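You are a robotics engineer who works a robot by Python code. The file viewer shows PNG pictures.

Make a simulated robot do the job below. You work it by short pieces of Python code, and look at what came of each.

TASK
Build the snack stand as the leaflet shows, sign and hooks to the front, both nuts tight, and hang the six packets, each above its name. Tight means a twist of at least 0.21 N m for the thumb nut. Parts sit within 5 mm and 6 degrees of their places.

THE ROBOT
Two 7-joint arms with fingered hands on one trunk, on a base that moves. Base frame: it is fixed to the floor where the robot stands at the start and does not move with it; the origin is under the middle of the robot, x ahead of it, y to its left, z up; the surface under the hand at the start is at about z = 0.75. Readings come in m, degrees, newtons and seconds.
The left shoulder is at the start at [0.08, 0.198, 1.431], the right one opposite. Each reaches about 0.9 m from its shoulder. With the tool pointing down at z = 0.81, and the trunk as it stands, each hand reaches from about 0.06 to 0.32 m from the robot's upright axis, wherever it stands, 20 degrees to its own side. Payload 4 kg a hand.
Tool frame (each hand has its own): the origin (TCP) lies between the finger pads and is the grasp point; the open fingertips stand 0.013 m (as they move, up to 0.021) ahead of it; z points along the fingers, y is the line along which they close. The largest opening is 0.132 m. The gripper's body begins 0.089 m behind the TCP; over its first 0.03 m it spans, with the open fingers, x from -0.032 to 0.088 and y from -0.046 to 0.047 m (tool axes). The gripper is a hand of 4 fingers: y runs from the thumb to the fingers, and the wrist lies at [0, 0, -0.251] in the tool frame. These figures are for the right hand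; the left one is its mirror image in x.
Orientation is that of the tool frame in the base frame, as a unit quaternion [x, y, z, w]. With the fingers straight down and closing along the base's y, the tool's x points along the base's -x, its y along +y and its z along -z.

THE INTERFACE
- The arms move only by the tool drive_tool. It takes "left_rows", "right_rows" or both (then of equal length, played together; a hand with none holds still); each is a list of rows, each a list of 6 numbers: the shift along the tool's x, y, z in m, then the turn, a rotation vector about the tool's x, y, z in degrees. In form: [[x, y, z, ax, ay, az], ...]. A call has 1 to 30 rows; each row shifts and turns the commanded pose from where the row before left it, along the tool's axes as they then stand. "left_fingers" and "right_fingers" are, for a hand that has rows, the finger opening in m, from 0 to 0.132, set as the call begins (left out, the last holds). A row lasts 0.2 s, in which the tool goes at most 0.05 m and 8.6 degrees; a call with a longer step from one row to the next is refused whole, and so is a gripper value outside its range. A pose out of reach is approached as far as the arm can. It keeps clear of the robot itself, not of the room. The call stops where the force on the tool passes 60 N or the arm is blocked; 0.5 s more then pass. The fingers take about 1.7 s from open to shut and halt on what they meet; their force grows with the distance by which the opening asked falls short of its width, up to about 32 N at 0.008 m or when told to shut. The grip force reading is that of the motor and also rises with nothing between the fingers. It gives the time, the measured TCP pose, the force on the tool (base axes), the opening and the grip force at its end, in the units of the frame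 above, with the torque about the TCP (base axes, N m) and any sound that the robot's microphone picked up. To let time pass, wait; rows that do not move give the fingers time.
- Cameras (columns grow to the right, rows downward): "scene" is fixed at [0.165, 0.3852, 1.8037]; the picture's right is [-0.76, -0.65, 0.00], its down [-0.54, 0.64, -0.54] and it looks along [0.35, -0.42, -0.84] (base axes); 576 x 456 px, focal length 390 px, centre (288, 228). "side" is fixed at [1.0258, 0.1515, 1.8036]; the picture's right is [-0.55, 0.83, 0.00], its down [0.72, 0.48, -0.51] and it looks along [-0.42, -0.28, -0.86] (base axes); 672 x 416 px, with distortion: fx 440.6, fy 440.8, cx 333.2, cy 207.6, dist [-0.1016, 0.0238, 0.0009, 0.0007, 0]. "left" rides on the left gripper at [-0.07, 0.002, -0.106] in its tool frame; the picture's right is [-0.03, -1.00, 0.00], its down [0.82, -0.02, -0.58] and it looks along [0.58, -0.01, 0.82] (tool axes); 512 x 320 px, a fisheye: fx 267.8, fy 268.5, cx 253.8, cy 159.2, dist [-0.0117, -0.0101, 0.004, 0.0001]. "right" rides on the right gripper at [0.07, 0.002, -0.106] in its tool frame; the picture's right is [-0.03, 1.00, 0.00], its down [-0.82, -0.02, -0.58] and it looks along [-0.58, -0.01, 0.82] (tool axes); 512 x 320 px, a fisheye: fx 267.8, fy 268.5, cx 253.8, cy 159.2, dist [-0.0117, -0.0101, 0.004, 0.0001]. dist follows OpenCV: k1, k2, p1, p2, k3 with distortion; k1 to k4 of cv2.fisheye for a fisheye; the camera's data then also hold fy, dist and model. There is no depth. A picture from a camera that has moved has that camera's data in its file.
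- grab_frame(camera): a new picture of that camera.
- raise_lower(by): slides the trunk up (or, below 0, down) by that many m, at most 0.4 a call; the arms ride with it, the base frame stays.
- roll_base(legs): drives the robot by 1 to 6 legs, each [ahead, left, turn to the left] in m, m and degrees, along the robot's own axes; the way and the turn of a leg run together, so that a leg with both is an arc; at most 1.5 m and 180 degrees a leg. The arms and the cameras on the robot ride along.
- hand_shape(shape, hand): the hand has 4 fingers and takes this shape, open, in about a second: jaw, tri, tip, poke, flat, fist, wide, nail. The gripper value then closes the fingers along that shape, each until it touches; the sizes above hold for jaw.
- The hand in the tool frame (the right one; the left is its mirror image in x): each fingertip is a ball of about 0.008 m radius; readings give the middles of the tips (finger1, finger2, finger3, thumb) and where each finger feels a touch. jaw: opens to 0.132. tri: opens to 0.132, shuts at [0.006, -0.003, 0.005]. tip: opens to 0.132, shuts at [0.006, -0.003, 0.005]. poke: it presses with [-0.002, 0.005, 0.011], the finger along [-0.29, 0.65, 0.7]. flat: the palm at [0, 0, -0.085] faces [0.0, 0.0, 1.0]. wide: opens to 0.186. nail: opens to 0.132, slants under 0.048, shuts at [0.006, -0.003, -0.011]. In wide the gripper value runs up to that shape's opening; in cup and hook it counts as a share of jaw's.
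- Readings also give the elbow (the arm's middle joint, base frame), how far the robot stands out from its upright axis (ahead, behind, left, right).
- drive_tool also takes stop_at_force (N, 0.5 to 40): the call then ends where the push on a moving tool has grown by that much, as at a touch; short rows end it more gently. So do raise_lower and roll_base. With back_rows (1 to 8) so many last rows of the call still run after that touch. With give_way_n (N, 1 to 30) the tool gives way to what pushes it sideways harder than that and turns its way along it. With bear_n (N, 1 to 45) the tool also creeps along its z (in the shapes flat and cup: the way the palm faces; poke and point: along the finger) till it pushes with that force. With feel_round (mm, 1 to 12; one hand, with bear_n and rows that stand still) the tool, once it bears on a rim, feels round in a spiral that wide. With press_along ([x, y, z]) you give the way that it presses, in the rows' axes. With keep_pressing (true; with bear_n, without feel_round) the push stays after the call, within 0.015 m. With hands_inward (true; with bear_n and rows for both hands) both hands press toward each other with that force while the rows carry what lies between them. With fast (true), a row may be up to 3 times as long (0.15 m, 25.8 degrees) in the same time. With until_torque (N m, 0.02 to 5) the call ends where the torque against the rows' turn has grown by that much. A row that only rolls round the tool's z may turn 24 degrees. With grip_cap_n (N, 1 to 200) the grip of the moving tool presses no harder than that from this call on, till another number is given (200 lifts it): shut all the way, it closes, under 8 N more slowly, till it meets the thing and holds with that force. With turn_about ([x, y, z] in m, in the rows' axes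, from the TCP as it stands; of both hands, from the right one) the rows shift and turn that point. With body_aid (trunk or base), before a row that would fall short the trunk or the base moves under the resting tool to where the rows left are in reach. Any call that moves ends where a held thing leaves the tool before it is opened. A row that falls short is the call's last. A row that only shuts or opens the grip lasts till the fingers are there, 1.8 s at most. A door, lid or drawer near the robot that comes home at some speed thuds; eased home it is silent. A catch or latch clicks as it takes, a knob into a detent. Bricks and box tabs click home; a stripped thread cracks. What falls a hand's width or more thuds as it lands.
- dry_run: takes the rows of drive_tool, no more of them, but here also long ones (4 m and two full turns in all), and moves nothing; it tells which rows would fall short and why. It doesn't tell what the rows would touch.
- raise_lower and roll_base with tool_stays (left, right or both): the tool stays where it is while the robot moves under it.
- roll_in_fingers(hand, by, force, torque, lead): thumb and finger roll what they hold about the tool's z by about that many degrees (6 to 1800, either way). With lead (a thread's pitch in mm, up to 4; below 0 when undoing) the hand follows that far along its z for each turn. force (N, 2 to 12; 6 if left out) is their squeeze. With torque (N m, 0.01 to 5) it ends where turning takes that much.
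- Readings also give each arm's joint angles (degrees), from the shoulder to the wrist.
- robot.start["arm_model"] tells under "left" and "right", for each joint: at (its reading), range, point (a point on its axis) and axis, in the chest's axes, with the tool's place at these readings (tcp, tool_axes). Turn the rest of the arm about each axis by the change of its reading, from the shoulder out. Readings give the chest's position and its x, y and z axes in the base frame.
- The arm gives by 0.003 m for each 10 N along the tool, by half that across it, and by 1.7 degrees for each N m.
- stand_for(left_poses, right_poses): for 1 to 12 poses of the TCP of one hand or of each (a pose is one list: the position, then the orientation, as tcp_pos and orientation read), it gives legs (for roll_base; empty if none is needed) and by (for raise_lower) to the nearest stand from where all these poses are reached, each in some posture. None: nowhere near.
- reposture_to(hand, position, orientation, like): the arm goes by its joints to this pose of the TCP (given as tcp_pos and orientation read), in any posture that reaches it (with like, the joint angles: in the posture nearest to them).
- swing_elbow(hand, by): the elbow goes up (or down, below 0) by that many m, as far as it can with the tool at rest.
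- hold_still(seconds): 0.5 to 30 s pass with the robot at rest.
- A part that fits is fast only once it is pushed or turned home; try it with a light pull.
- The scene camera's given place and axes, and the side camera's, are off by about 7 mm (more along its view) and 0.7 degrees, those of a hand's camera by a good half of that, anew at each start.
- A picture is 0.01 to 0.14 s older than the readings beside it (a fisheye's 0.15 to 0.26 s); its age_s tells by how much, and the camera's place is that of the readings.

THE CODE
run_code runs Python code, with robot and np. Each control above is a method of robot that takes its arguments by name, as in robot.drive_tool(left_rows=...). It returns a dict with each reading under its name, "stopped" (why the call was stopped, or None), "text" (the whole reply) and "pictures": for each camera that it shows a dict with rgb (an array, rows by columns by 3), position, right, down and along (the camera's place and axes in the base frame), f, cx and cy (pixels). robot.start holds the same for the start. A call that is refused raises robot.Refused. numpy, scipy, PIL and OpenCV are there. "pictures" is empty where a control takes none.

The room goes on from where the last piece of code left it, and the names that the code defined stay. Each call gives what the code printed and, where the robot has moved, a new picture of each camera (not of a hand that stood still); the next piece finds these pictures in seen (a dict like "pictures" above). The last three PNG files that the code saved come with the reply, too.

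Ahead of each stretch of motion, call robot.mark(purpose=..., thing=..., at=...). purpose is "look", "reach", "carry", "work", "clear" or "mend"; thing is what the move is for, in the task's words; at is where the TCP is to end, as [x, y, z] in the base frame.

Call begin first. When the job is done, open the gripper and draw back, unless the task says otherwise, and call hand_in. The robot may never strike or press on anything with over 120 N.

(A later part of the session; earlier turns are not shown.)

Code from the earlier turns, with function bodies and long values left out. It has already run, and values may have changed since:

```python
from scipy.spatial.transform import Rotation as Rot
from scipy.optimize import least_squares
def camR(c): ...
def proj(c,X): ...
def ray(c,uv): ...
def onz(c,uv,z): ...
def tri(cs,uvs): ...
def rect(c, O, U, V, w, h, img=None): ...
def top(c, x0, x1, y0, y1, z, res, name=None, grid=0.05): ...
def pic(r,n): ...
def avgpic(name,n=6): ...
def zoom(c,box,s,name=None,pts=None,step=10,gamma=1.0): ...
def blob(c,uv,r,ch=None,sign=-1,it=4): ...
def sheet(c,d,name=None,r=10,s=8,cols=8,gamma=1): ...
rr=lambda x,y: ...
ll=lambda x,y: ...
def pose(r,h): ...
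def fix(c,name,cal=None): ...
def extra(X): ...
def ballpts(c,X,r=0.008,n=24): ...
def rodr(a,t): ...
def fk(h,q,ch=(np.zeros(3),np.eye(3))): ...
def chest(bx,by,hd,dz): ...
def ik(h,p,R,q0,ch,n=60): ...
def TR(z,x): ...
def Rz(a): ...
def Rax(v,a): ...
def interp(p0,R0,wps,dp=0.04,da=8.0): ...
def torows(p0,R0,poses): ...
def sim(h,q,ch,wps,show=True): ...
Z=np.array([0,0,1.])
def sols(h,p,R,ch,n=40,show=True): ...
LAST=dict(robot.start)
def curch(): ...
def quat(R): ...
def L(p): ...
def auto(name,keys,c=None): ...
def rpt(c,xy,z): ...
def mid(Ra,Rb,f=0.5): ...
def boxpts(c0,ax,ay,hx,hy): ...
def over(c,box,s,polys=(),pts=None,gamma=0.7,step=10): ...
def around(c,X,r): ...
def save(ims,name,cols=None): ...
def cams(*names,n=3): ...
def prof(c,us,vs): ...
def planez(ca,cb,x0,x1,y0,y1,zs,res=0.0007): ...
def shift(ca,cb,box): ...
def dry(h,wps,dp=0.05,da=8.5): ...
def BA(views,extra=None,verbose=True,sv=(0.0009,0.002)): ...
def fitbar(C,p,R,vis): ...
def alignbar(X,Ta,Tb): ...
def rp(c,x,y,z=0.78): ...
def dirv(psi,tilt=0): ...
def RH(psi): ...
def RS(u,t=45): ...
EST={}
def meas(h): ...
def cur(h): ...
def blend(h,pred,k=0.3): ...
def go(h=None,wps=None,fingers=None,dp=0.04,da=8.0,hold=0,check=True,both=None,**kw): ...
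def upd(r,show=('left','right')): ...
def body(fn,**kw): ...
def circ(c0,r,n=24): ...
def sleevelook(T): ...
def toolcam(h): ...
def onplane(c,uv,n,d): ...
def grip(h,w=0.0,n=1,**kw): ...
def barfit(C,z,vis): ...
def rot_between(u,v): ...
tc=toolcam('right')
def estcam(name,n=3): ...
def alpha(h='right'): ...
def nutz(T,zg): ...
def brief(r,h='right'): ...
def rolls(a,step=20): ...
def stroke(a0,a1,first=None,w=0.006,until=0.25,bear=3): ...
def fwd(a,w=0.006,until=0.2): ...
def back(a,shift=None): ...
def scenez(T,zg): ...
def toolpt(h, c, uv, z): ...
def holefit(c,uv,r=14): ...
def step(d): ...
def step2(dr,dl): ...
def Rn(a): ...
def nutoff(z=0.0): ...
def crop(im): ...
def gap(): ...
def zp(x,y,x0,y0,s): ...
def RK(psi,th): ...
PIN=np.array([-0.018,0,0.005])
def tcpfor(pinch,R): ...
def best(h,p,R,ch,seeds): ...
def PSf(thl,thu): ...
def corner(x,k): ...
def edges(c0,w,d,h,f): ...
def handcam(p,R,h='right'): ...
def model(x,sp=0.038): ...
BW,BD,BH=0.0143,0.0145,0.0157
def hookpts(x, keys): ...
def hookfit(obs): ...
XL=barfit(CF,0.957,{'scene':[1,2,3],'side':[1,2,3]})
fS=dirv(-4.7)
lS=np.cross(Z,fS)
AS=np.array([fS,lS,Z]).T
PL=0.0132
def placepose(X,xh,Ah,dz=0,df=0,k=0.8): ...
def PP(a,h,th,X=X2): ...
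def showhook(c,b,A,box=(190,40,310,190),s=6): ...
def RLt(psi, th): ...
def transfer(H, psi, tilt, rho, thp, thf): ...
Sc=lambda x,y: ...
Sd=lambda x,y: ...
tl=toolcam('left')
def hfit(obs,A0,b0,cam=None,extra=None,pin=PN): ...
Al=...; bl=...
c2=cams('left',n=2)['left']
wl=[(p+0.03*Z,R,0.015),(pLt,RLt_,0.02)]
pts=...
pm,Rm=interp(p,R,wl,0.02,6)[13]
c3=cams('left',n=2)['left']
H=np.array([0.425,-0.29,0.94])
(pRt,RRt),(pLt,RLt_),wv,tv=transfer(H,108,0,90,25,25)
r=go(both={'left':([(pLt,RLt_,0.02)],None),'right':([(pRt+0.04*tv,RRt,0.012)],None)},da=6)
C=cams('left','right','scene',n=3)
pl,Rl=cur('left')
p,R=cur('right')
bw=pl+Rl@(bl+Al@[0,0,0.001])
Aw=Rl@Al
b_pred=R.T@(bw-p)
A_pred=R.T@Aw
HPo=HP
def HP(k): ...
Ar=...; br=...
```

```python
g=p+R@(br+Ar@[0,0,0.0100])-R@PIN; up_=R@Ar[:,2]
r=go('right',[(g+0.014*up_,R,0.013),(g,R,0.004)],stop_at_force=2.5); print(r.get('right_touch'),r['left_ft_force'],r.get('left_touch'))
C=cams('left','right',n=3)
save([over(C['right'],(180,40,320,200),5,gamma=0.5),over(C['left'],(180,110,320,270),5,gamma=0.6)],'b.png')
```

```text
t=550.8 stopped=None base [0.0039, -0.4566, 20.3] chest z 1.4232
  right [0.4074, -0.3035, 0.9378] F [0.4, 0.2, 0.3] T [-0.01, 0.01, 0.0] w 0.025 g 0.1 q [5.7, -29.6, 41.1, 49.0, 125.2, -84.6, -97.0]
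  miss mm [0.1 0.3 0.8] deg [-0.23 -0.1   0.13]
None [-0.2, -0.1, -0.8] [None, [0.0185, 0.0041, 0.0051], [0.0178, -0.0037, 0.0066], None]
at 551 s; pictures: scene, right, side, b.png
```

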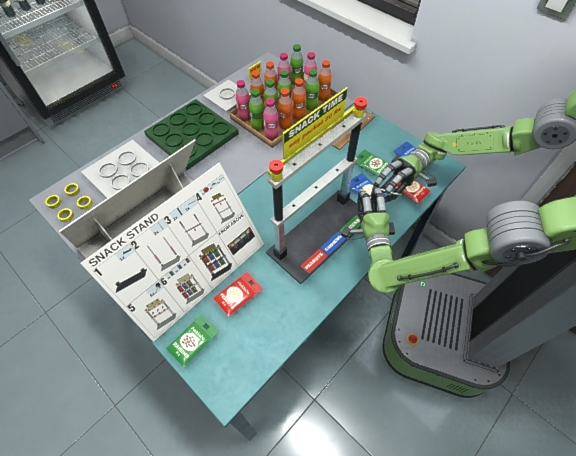

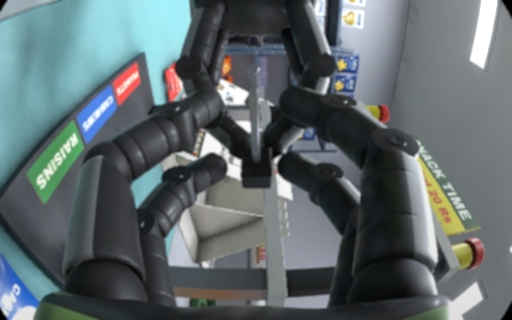

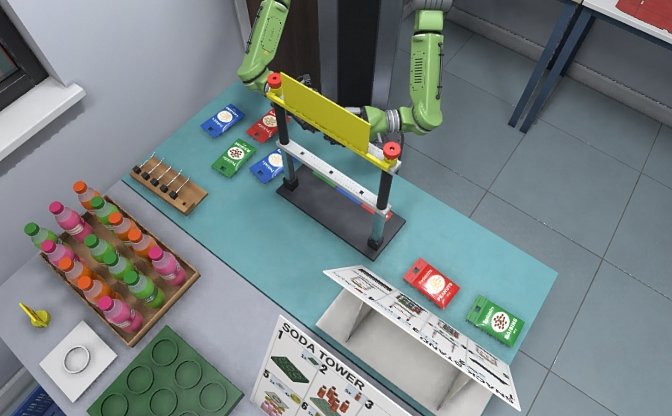

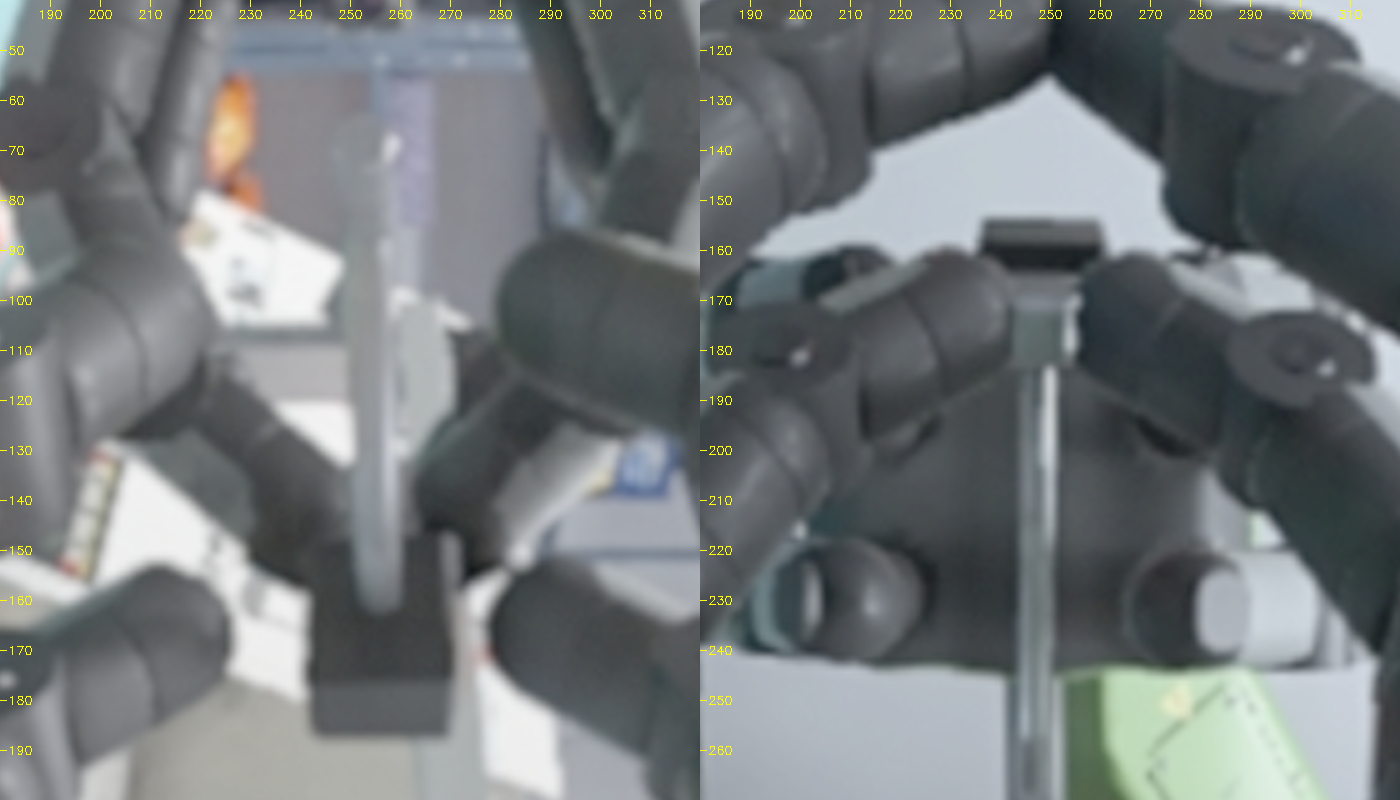

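```python
br,Ar=hfit({(-1,-1,0):(242,148),(-1,1,0):(269.5,147.5),(-1,-1,1):(242,176),(-1,1,1):(270.3,175.7),(1,-1,1):(242.5,187.3),(1,1,1):(269.5,187),'tip':(253,69)},Ar,np.array([-0.012,0,0.013]),pin=PIN,extra=lambda b,A:np.r_[Rot.from_matrix(A@A_pred.T).as_rotvec()*30])
p,R=cur('right')
print('far tips in left cam',np.round(proj(handcam(*cur('left'),'left'),np.array(LAST['right_fingertips'])@R.T+p),1))
# where the far tips sit along the wire direction, from the left camera: ball centres seen at v about 174 (far pair), 229.5 (near pair)
print('block centre in left cam',proj(tl,[bl+Al@[0,0,0.010]]))
```

```text
b [-0.0144  0.0027  0.0121] rot (hook axes) [-0.1  1.2 -0.1] pinch [ 0.  -2.6  7.9] res 0.67 wire angle 116.7
far tips in left cam [[276.2 231.2]
 [278.4 172.8]
 [210.7 170.8]
 [206.7 230.1]]
block centre in left cam [[247.06445527 166.73277388]]
at 551 s; pictures: none, as the robot has not moved
```

```python
d=Ar@np.array([0.0012,0.0023,0.0012])
r=upd(robot.drive_tool(right_rows=[[*map(float,d),0,0,0],[0.]*6]),('right',)); EST['right']=(p+R@d,R)
r=upd(robot.drive_tool(right_rows=[[0.]*6]*2,right_fingers=0.0,grip_cap_n=6),('right','left'))
for _ in range(2):
    if r['right_gripper_force']<3 or not r.get('right_touch'): r=upd(robot.drive_tool(right_rows=[[0.]*6]*3),('right','left'))
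print(r['right_fingertips'])
C=cams('left','right',n=3)
save([over(C['right'],(180,40,320,200),5,gamma=0.5),over(C['left'],(180,110,320,270),5,gamma=0.6)],'b.png')
```

```text
t=551.9 stopped=None base [0.0039, -0.4566, 20.3] chest z 1.4232
  right [0.4089, -0.3045, 0.9401] F [-0.6, 0.5, -0.8] T [-0.04, 0.04, -0.01] w 0.025 g 0.1 q [6.0, -29.8, 41.4, 49.3, 125.0, -84.7, -96.5]
t=553.4 stopped=None base [0.0039, -0.4566, 20.3] chest z 1.4232
  right [0.4089, -0.3046, 0.94] F [-0.02, -0.61, -0.21] T [-0.01, 0.0, 0.05] w 0.0023 g 6.0 q [6.0, -29.7, 41.4, 49.3, 125.0, -84.8, -96.6]
  left [0.4334, -0.2667, 0.9396] F [-0.18, 0.02, -0.4] T [0.01, -0.03, -0.01] w 0.0012 g 4.8 q [12.3, -18.3, 64.5, 1.3, 127.4, -98.8, 77.0]
  * left_touch [None, [0.0191, 0.0047, 0.006], [0.0198, -0.005, 0.007], None]
  * right_touch [None, [-0.0175, 0.0101, 0.0059], [-0.0174, -0.0066, 0.0073], None]
[[0.0178, 0.0073, 0.0035], [-0.0177, 0.0148, 0.0054], [-0.018, -0.0128, 0.0049], [0.018, -0.0048, 0.0057]]
at 553 s; pictures: scene, right, side, b.png
```

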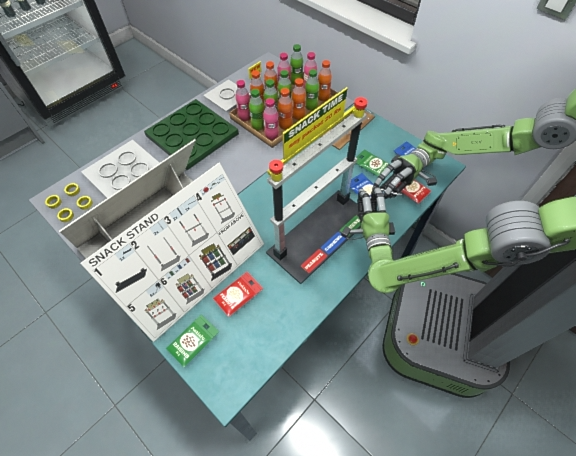

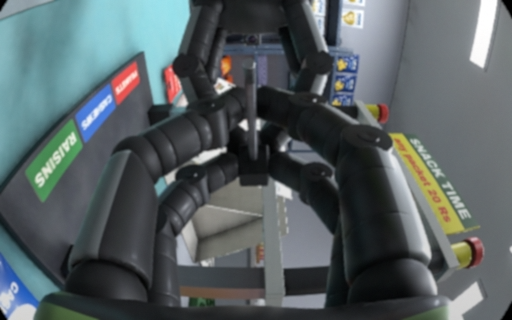

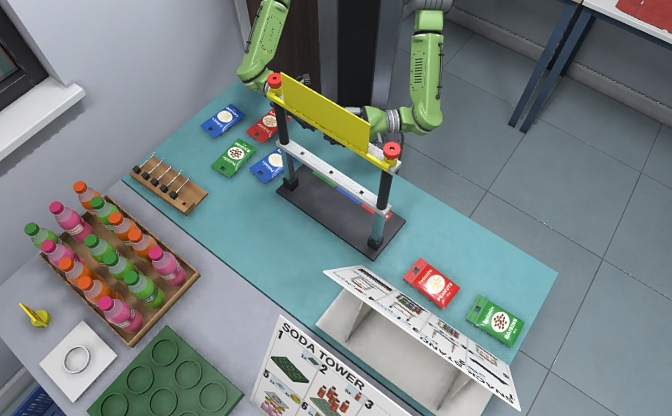

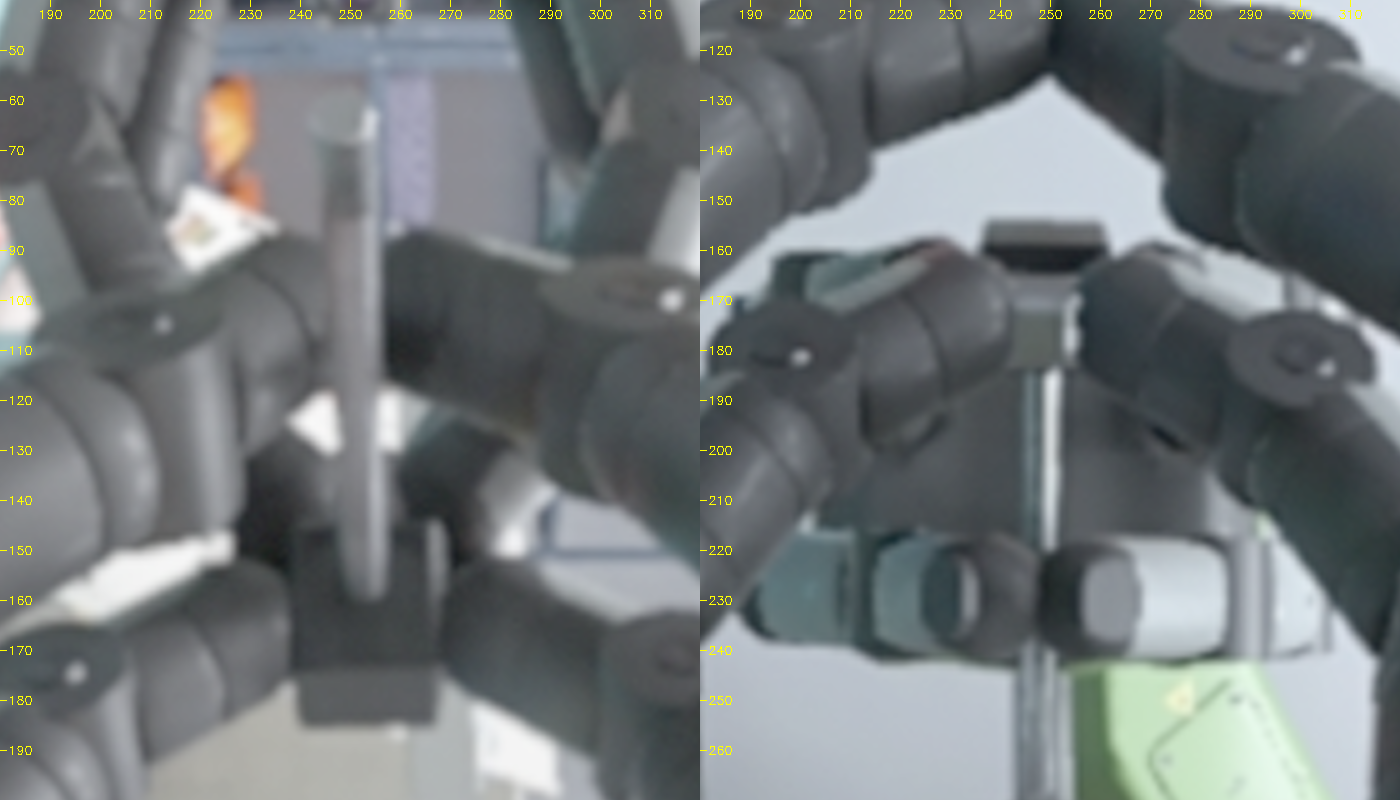

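```python
pl,Rl=cur('left'); parkL=np.array([0.22,0.06,1.03]); RparkL=TR(dirv(-5,15),-Z)
robot.mark(purpose='clear',thing='fallen hook (left hand lets go)',at=[float(v) for v in parkL])
r=go('left',[(pl,Rl),(pl-0.02*tv,Rl,0.01),(pl-0.02*tv-0.05*Rl[:,2],Rl,0.03),(parkL,RparkL)],fingers=0.022,grip_cap_n=8)
print(r['right_gripper_force'],r.get('right_touch'),r['right_fingertips'])
C=cams('right',n=3)
save([over(C['right'],(200,40,300,200),6,gamma=0.5)],'b.png')
```

```text
t=558.7 stopped=None base [0.0039, -0.4566, 20.3] chest z 1.4214
  left [0.2183, 0.0602, 1.0286] F [-0.1, 0.4, -0.4] T [-0.03, -0.03, 0.01] w 0.022 g 0.0 q [76.0, -39.2, 80.1, 38.4, 114.4, -121.0, 28.3]
  miss mm [-1.7  0.2 -1.4] deg [-0.13  0.14  0.27]
5.9 [None, [-0.0179, 0.0091, 0.0046], [-0.0176, -0.0072, 0.0049], None] [[0.0178, 0.0073, 0.0035], [-0.0177, 0.0148, 0.0054], [-0.0179, -0.0117, 0.0047], [0.018, -0.0048, 0.0057]]
at 559 s; pictures: scene, left, side, b.png
```

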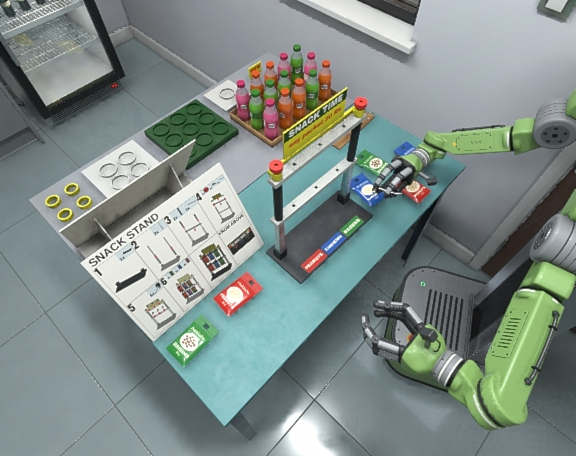

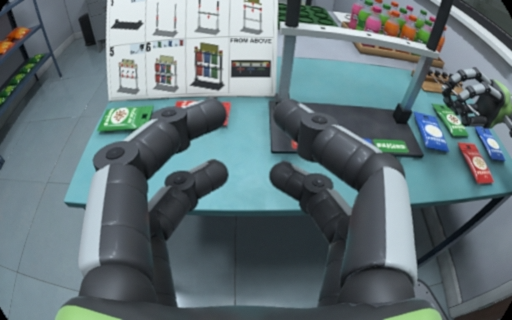

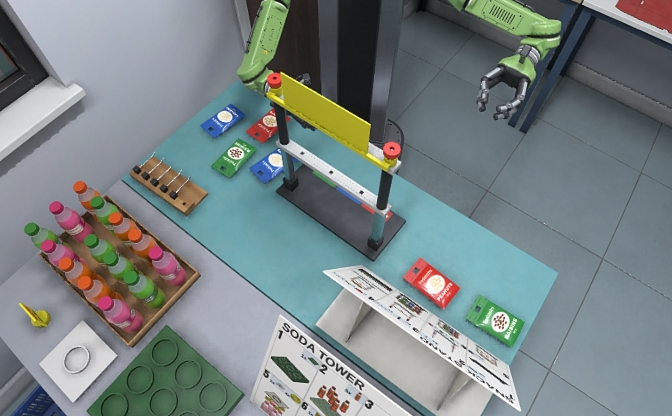

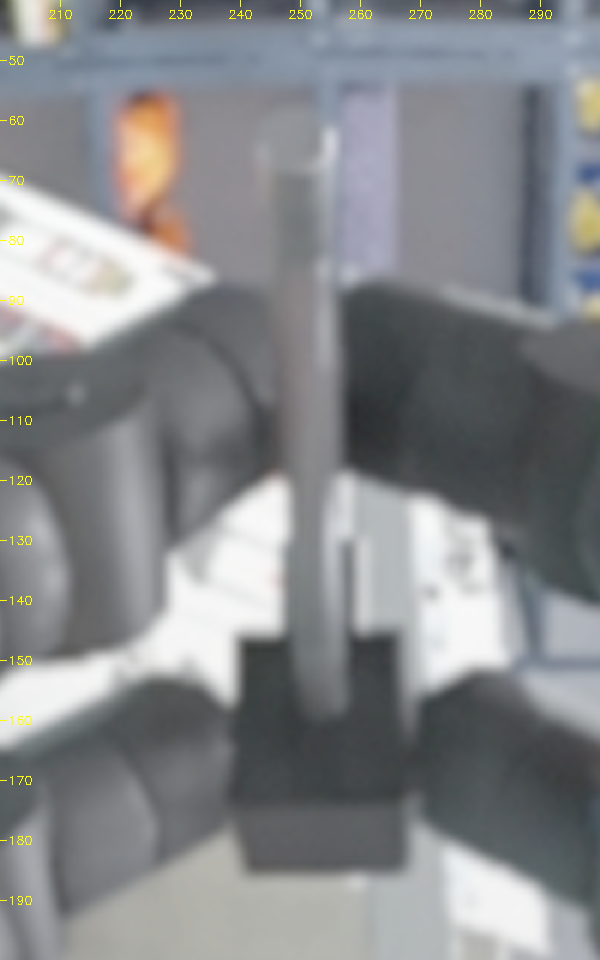

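```python
An=hookpts(np.zeros(6),['tip'])[1]
bh,Ah=hfit({(-1,-1,0):(239.7,146),(-1,1,0):(267,145.5),(-1,-1,1):(239,173.8),(-1,1,1):(268,173.3),(1,-1,1):(240.8,185.4),(1,1,1):(267.8,185),'tip':(249.3,63)},An,np.array([-0.012,0,0.013]),pin=PIN,extra=lambda b,A:Rot.from_matrix(A@An.T).as_rotvec()*10)
pA,RA=placepose(XL[1],np.r_[bh],Ah,0.010,-0.04)
robot.mark(purpose='carry',thing='hook 1 to the lower bar, left hole',at=[float(v) for v in placepose(XL[1],bh,Ah,-PL,0)[0]])
p,R=cur('right')
r=go('right',[(np.array([0.44,-0.2,0.99]),mid(R,RA,0.8),0.02),(pA,RA,0.02)],da=6); print(r['right_fingertips'])
C=cams('right','scene','side',n=4)
save([over(C['right'],(0,0,512,320),3,pts=XL,step=20)],'b.png')
```

```text
b [-0.0129  0.0015  0.0118] rot (hook axes) [ 0.2  1.3 -0.3] pinch [ 1.6 -1.5  8.3] res 0.34 wire angle 116.3
t=563.4 stopped=None base [0.0039, -0.4566, 20.3] chest z 1.4252
  right [0.4962, -0.0901, 0.9877] F [-0.4, -0.1, 0.9] T [-0.03, 0.0, 0.02] w 0.0023 g 5.9 q [-45.7, 41.4, 34.5, 5.9, 0.3, -88.3, 11.9]
  * right_touch [None, [-0.0177, 0.0095, 0.0048], [-0.0181, -0.0065, 0.0053], None]
  miss mm [-2.1 -0.6  1. ] deg [-0.01 -0.23 -0.05]
[[0.0178, 0.0073, 0.0035], [-0.0177, 0.0148, 0.0054], [-0.0179, -0.0117, 0.0047], [0.018, -0.0048, 0.0057]]
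at 563 s; pictures: scene, right, side, b.png
```

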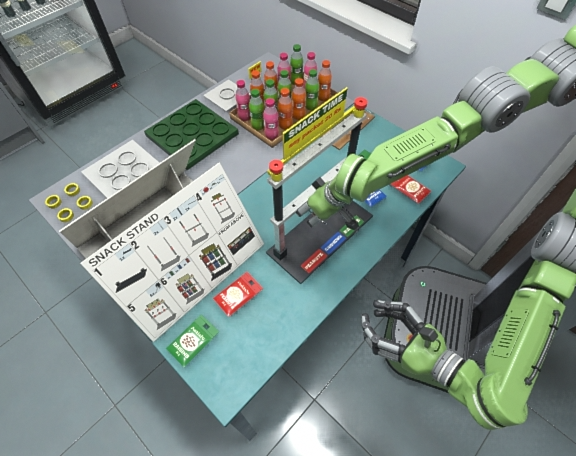

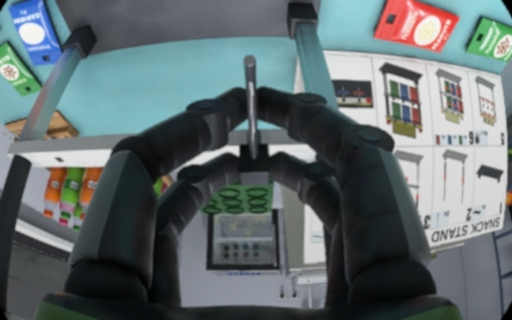

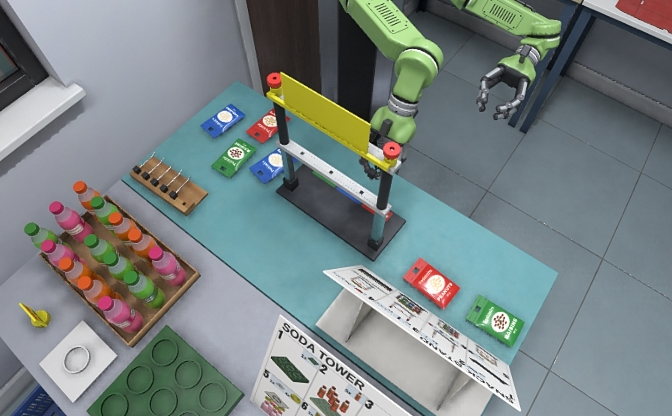

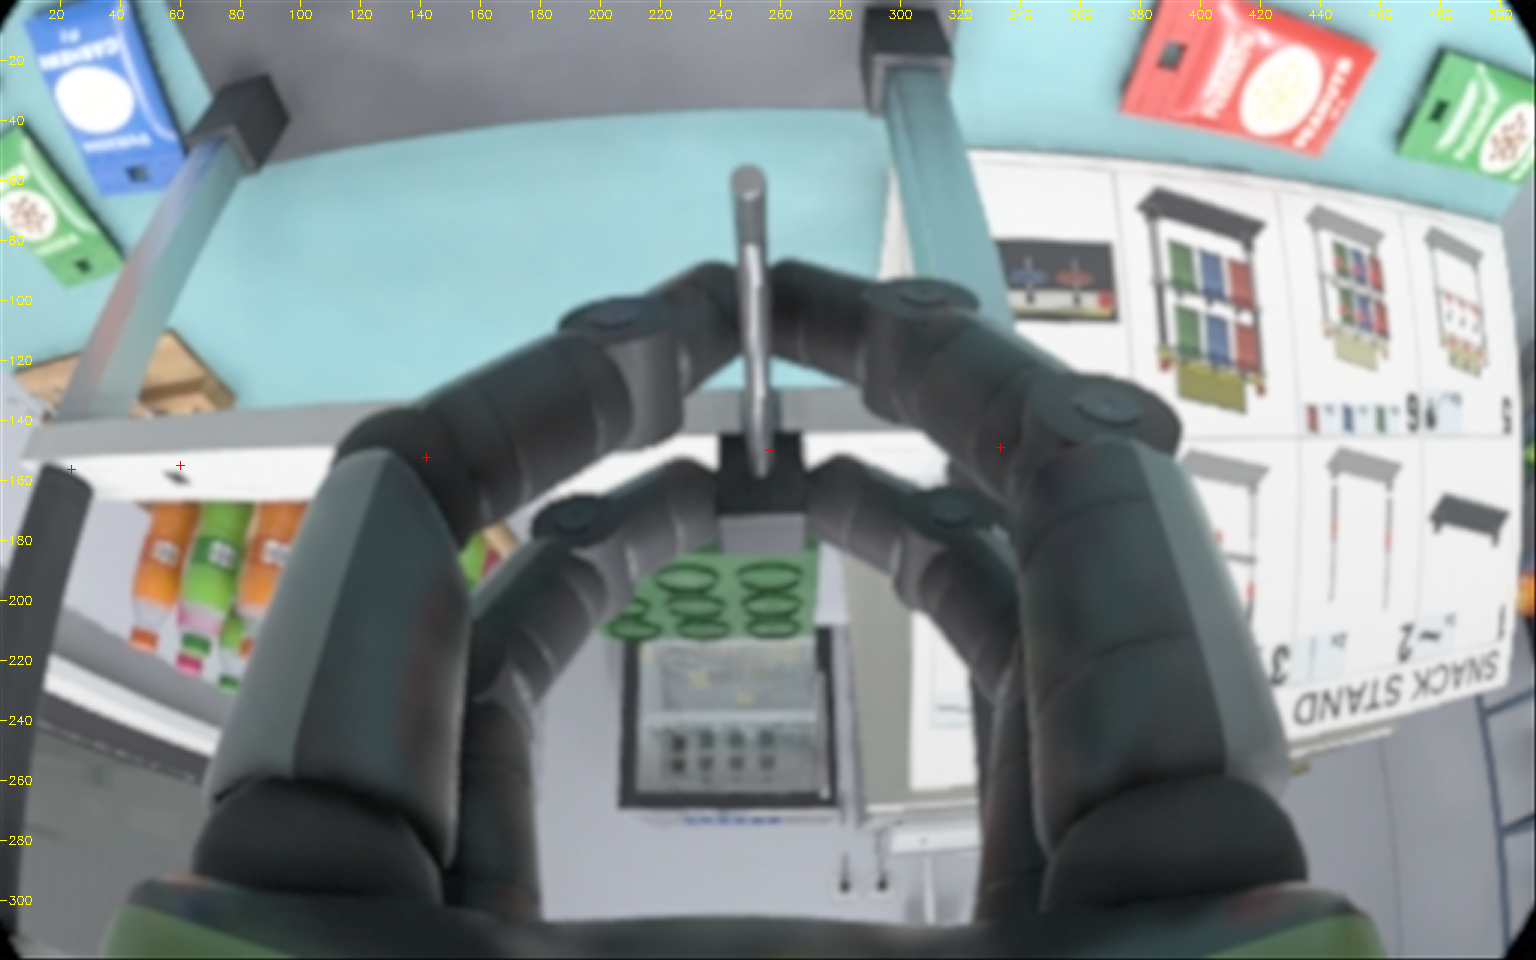

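```python
def barloc(holes,edges,X,prior=0.004):
    # holes {index:uv}; edges [(which,uv)]; returns the shift d such that, in the frame of the hand's estimate, the bar is at X+d
    p,R=cur('right'); off={'fb':(-0.014,-0.012),'ft':(-0.014,0),'bt':(0.014,0)}
    def res(x):
        hc=handcam(p,Rot.from_rotvec(x[3:]).as_matrix()@R); o=[]
        for i,uv in holes.items(): o+=list((proj(hc,X[i]+x[:3]-0.0003*Z)[0]-uv)/0.3)
        for k,uv in edges:
            s=np.linspace(-0.17,0.17,69); P=proj(hc,X[2]+x[:3]+off[k][0]*fS+off[k][1]*Z+s[:,None]*lS); i=np.argsort(P[:,0]); o.append((np.interp(uv[0],P[i,0],P[i,1])-uv[1])/0.5)
        return np.r_[o,x[:3]/prior,x[3:]/0.004]
    o=least_squares(res,np.zeros(6),x_scale=0.001); sd_=np.sqrt(np.diag(np.linalg.inv(o.jac.T@o.jac)))
    # position of the bar relative to the tool, expressed with the estimated orientation
    Rt=Rot.from_rotvec(o.x[3:]).as_matrix(); out_=np.array([p+Rt.T@(x_+o.x[:3]-p) for x_ in X])
    print('shift mm',np.round(o.x[:3]*1000,1),'sd',np.round(sd_[:3]*1000,1),'rot',np.round(np.degrees(o.x[3:]),2),'res',np.round(o.fun[:-6],1)); return out_
Xr_=barloc({3:(59,159)},[('fb',(100,134.5)),('ft',(100,147.5)),('bt',(100,167)),('fb',(232,130)),('ft',(232,144.5)),('fb',(280,129)),('ft',(280,143))],XL)
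print(np.round((Xr_[1]-XL[1])*1000,1))
pB,RB=placepose(Xr_[1]-0.011*lS,bh,Ah,0.008,-0.012)
print(proj(handcam(pB,RB),Xr_))
r=go('right',[(pB,RB,0.012)],stop_at_force=2.5)
C=cams('right',n=5)
save([over(C['right'],(190,40,310,200),6,gamma=0.6),over(C['right'],(0,100,140,200),6,gamma=0.6)],'b.png')
```

```text
shift mm [-1.9  4.2  2.8] sd [1.7 2.3 1.3] rot [0.02 0.15 0.05] res [-0.1 -1.   2.   2.3 -2.  -1.1 -0.2 -0.9  1.1]
[-1.8  4.2  2.9]
[[358.22459934 132.05813558]
 [271.45286741 132.32810937]
 [137.82928055 136.57522393]
 [ 47.12391673 142.36189891]
 [  9.91610683 145.56005542]]
t=565.7 stopped=None base [0.0039, -0.4566, 20.3] chest z 1.4218
  right [0.5232, -0.0992, 0.9885] F [-0.1, 0.1, -0.1] T [-0.01, 0.0, 0.05] w 0.0023 g 6.2 q [-43.0, 41.9, 33.3, 7.6, 0.6, -87.9, 8.8]
  * right_touch [None, [-0.018, 0.0099, 0.006], [-0.0182, -0.0068, 0.0051], None]
  miss mm [-0.3 -0.6  0.8] deg [-0.01 -0.23 -0.05]
at 566 s; pictures: scene, right, side, b.png
```

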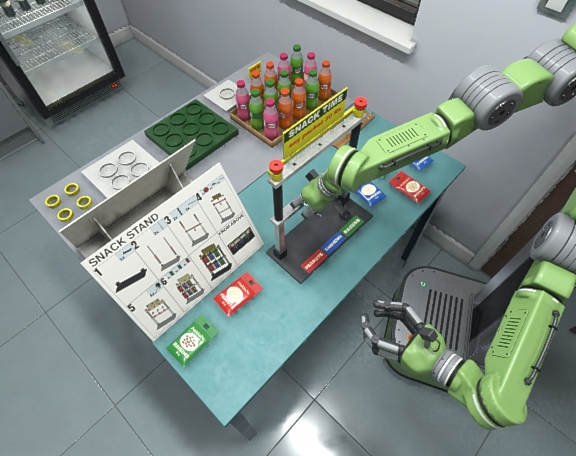

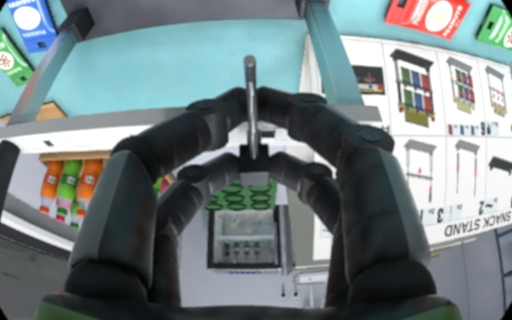

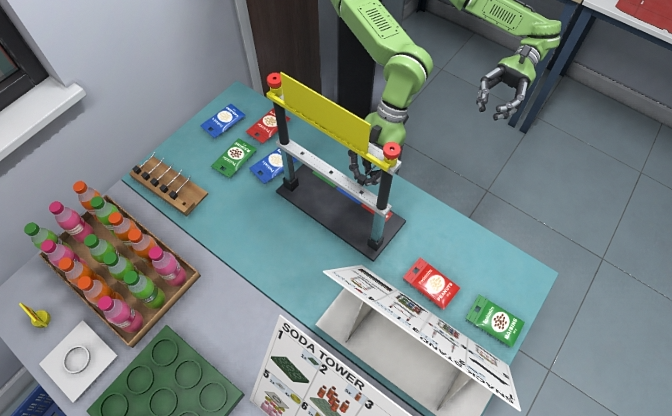

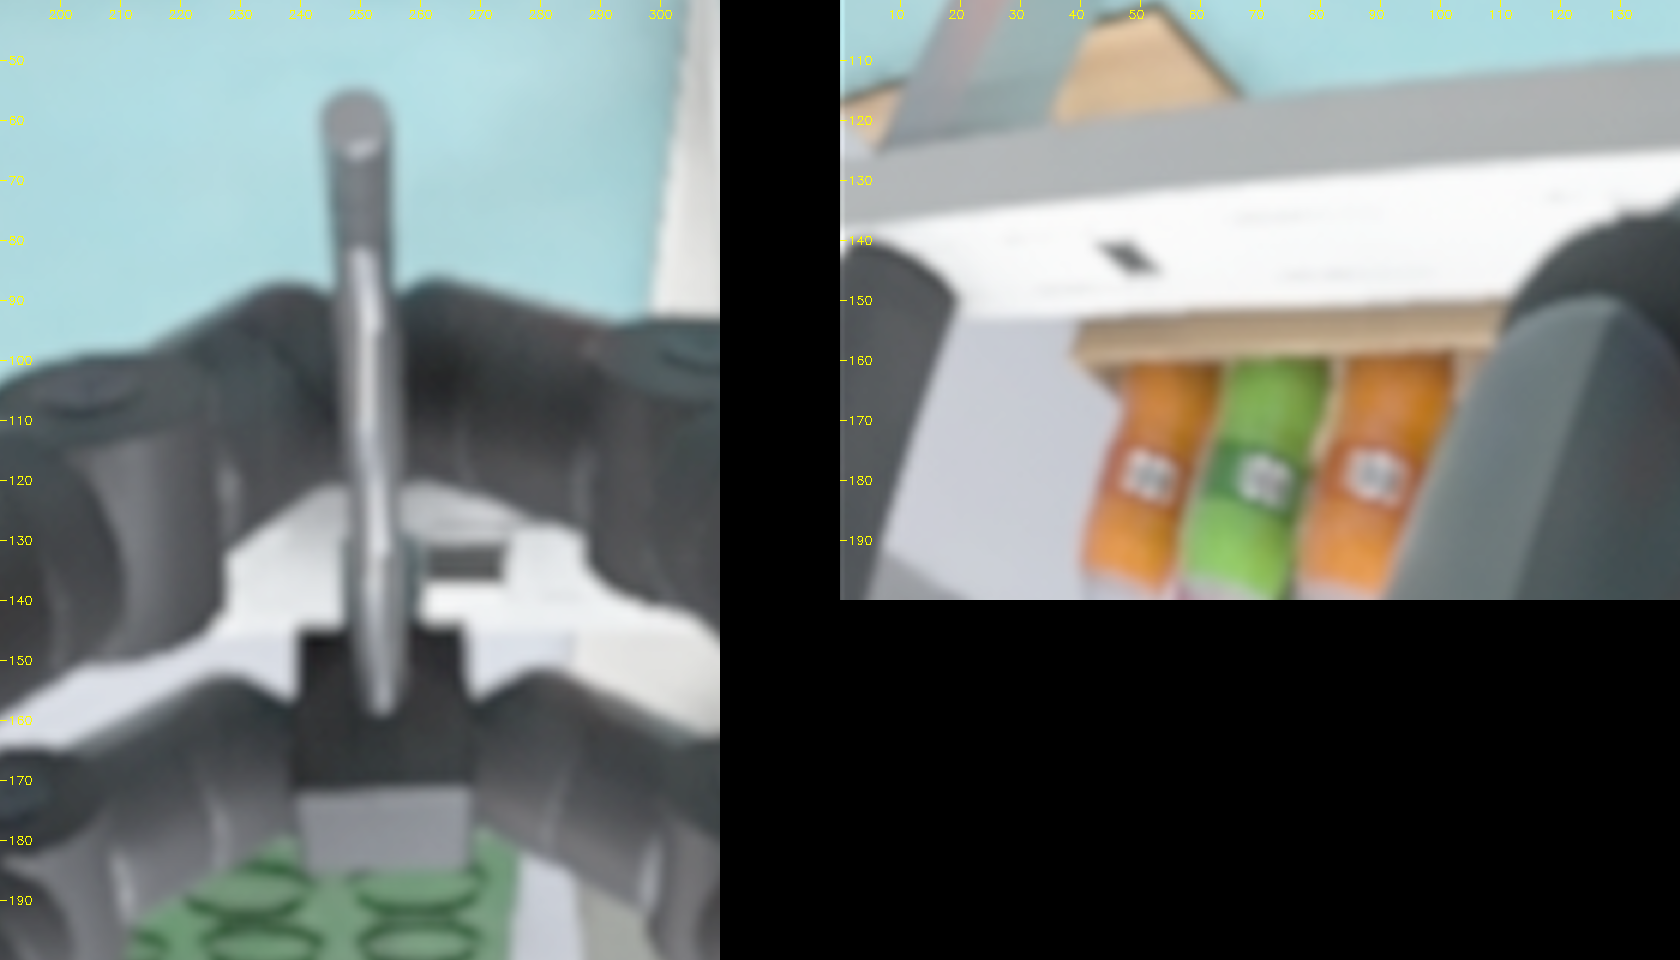

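```python
HFX=lambda b,A:Rot.from_matrix(A@An.T).as_rotvec()*10
bh,Ah=hfit({(-1,-1,0):(239.6,144.3),(-1,1,0):(267.7,143.6),(-1,-1,1):(239,172),(-1,1,1):(268.8,171),(1,-1,1):(241,185.6),(1,1,1):(268.5,185),'tip':(249.3,60.5)},An,bh,pin=PIN,extra=HFX)
Xr_=barloc({1:(267.4,133.8),3:(48,143)},[('ft',(100,127.3)),('bt',(100,150.3)),('bt',(280,145))],XL)
print(np.round((Xr_[1]-XL[1])*1000,1))
pC,RC=placepose(Xr_[1],bh,Ah,0.004,0); print(np.round((pC-cur('right')[0])*1000,1))
r=go('right',[(pC,RC,0.008)],stop_at_force=2.5)
C=cams('right',n=4)
save([over(C['right'],(220,110,290,160),12,gamma=0.6)],'b.png')
```

```text
b [-0.0115  0.0017  0.011 ] rot (hook axes) [-0.1  1.6 -0.2] pinch [ 3.2 -1.7  8.3] res 1.31 wire angle 116.6
shift mm [1.  1.3 2.2] sd [0.6 0.2 0.4] rot [-0.09  0.07  0.06] res [ 0.  -0.8 -0.1 -0.3  1.8 -0.7  0.6]
[1.1 1.3 2.3]
[17.4  7.1 -5. ]
t=567.2 stopped=None base [0.0039, -0.4566, 20.3] chest z 1.4218
  right [0.5408, -0.0911, 0.9849] F [-0.3, -1.2, -0.8] T [-0.03, 0.01, 0.01] w 0.0023 g 6.3 q [-41.7, 51.9, 19.9, 8.0, -1.3, -83.8, 7.4]
  * right_touch [None, [-0.0184, 0.0092, 0.0049], [-0.018, -0.0068, 0.0061], None]
  miss mm [0.  0.6 2. ] deg [-0.23  0.05  0.07]
at 567 s; pictures: scene, right, side, b.png
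```

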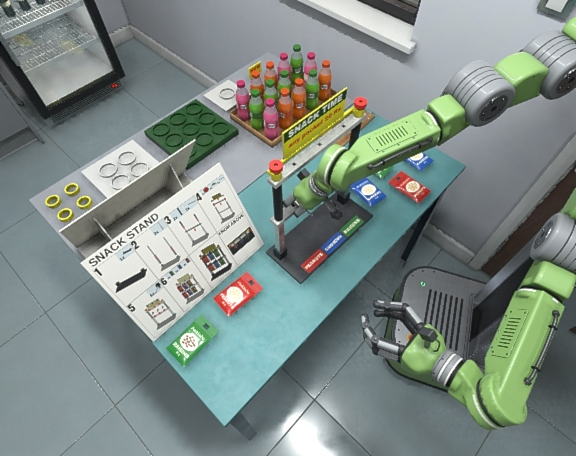

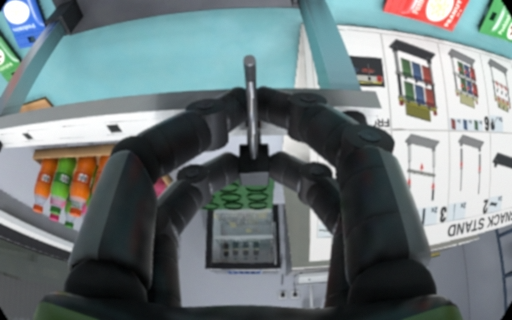

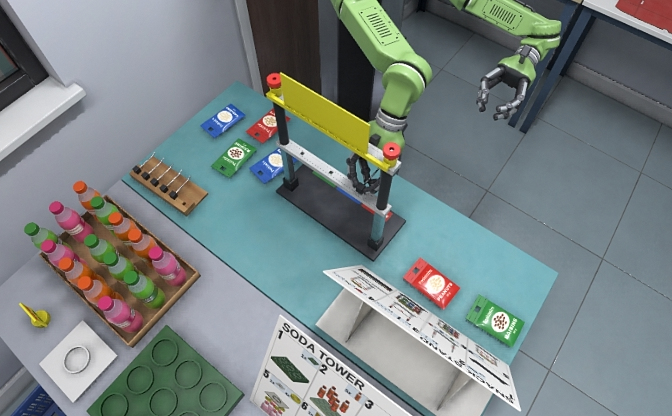

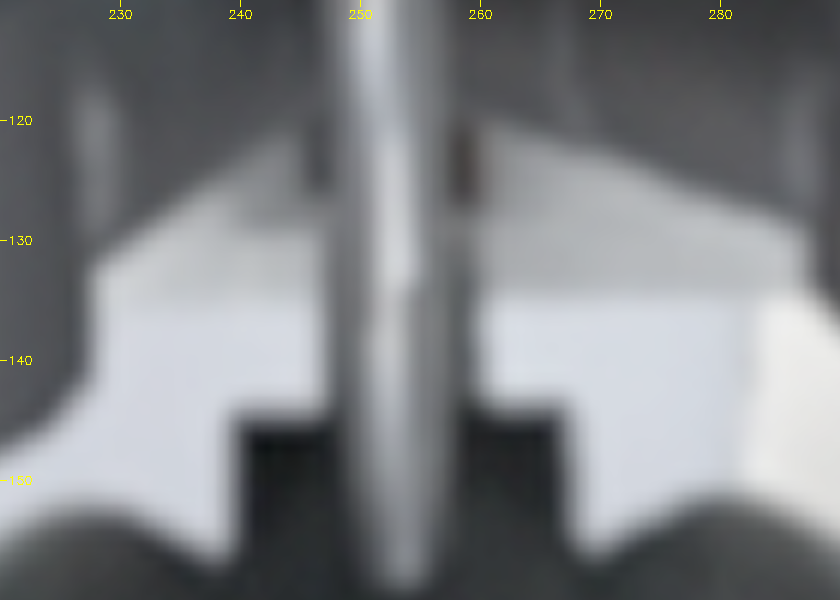

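```python
c=C['right']; u2=blob(c,(114,129),9); u3=blob(c,(27,136),7); print(u2,u3)
Xr_=barloc({2:u2,3:u3,1:(252.5,123.3)},[('bt',(275,134.5)),('bt',(235,135.8))],XL)
pC,RC=placepose(Xr_[1],bh,Ah,0.003,0); dd=pC-cur('right')[0]; print('to go',np.round(dd*1000,1),np.round(AS.T@dd*1000,1))
tip=bh-PL*Ah[:,2]; print('peg tip px',proj(tc,[tip]))
```

```text
[113.81006158 128.11096097] [ 27.43051237 135.85492196]
shift mm [0.9 1.  1.4] sd [0.5 0.2 0.4] rot [-0.21 -0.12  0.36] res [-0.3  0.6  0.6  0.2 -0.1 -3.   2.7  1.4]
to go [-0.2 -0.5 -2.5] [-0.2 -0.5 -2.5]
peg tip px [[253.51910128 130.90210994]]
at 567 s; pictures: none, as the robot has not moved
```

```python
pD,RD=placepose(Xr_[1],bh,Ah,-PL-0.001,0); z0=meas('right')[0][2]
r=go('right',[(pC,RC,0.003),(pD,RD,0.003)],stop_at_force=3); print('sank mm',round((z0-r['right_tcp_pos'][2])*1000,1))
C=cams('right','side',n=4)
save([over(C['right'],(200,40,300,200),5,gamma=0.6),over(C['side'],around(C['side'],XL[1],25),14)],'b.png')
```

```text
t=568.2 stopped=stopped in row 3 (right hand): the force on the tool changed by as much as was asked; the  base [0.0039, -0.4566, 20.3] chest z 1.4166
  right [0.5412, -0.0923, 0.9809] F [-0.3, 0.2, 1.3] T [-0.01, -0.02, 0.01] w 0.0023 g 6.2 q [-41.8, 50.8, 20.5, 9.8, -0.6, -85.2, 7.4]
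  * right_touch [None, [-0.0182, 0.0084, 0.0051], [-0.0178, -0.0075, 0.0051], None]
  miss mm [ 0.6 -0.2 17.1] deg [-0.23  0.05  0.07]
sank mm 4.0
at 568 s; pictures: scene, side, b.png
```

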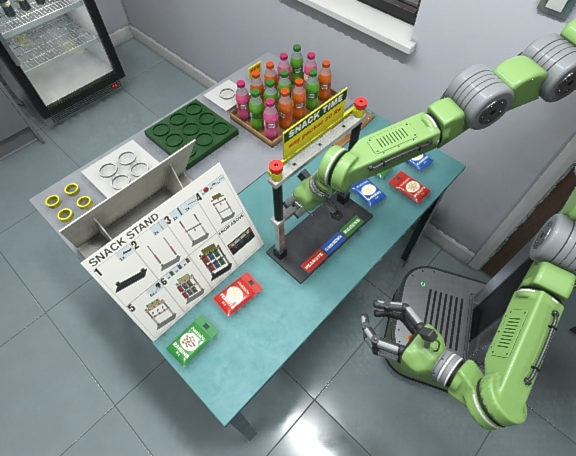

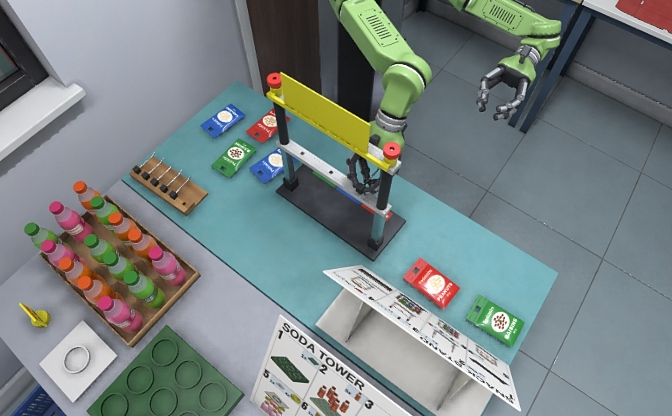

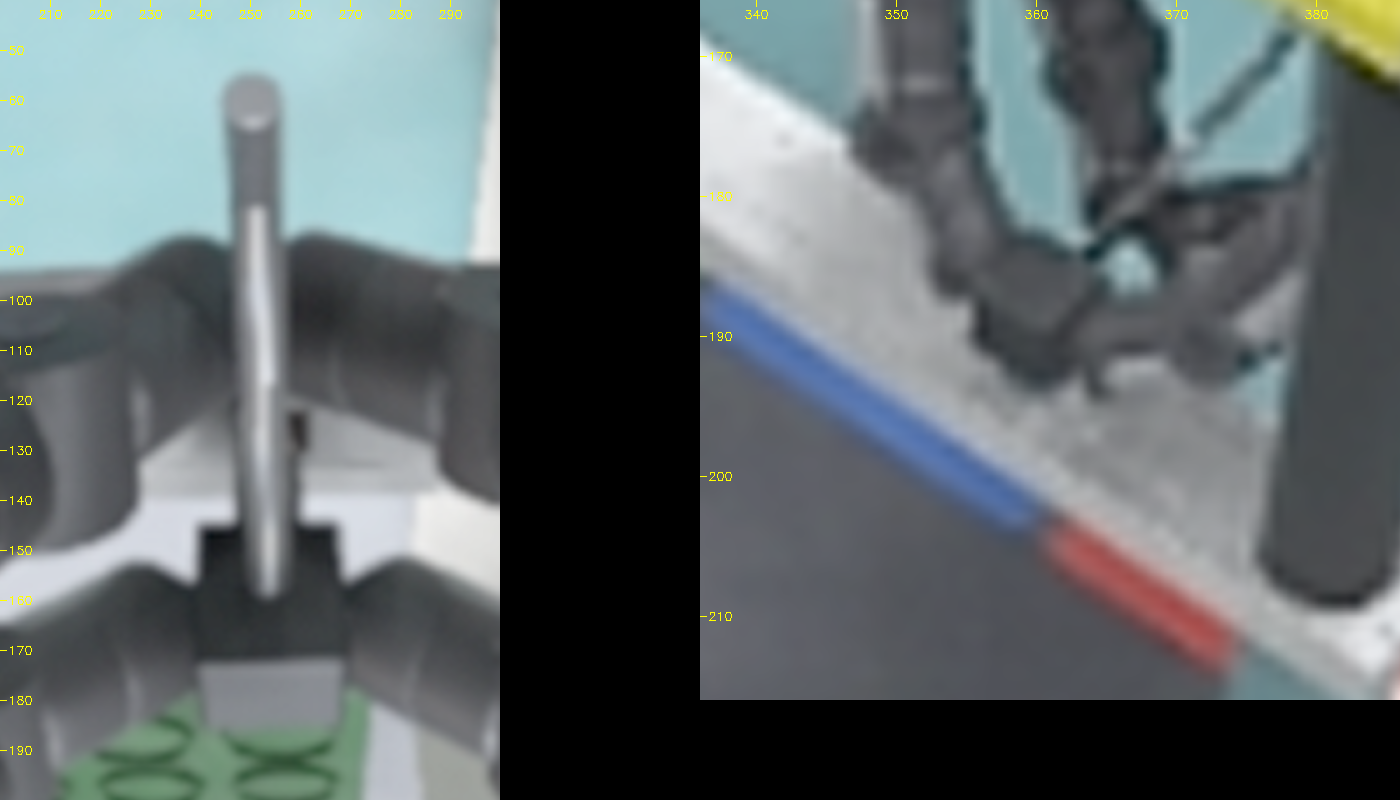

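```python
c=C['right']; u2=blob(c,(114,131),9); u3=blob(c,(27,138),7); print(u2,u3)
save([over(c,(225,110,285,160),14,gamma=0.8),over(C['side'],around(C['side'],XL[1],12),28,polys=[boxpts(XL[1],fS,lS,0.004,0.004),boxpts(XL[1]+(PL+BH)*Z,fS,lS,0.0072,0.0072),boxpts(XL[1]+PL*Z,fS,lS,0.0072,0.0072)])],'b.png')
Xr_=barloc({2:u2,3:u3},[('bt',(275,138.5)),('bt',(235,139.5))],XL)
p,R=cur('right'); hc=handcam(p,R); print('hole px',proj(hc,Xr_[1]))
P=onz(hc,proj(tc,[bh-PL*Ah[:,2]]),Xr_[1][2])[0]; print('tip on plane, rel. hole (f,l)',np.round(AS.T@(P-Xr_[1])*1000,1),'model tip',np.round(AS.T@(p+R@(bh-PL*Ah[:,2])-Xr_[1])*1000,1))
```

```text
[114.60672356 131.84100622] [ 27.64196152 139.04912911]
shift mm [0.9 1.8 1.3] sd [1.  0.7 0.7] rot [-0.01 -0.02  0.05] res [-0.1 -0.8  0.2  0.6  0.4  0.1]
hole px [[255.17817967 125.74338015]]
tip on plane, rel. hole (f,l) [ 5.1 -1.   0. ] model tip [ 0.7 -1.   3. ]
at 568 s; pictures: b.png
```

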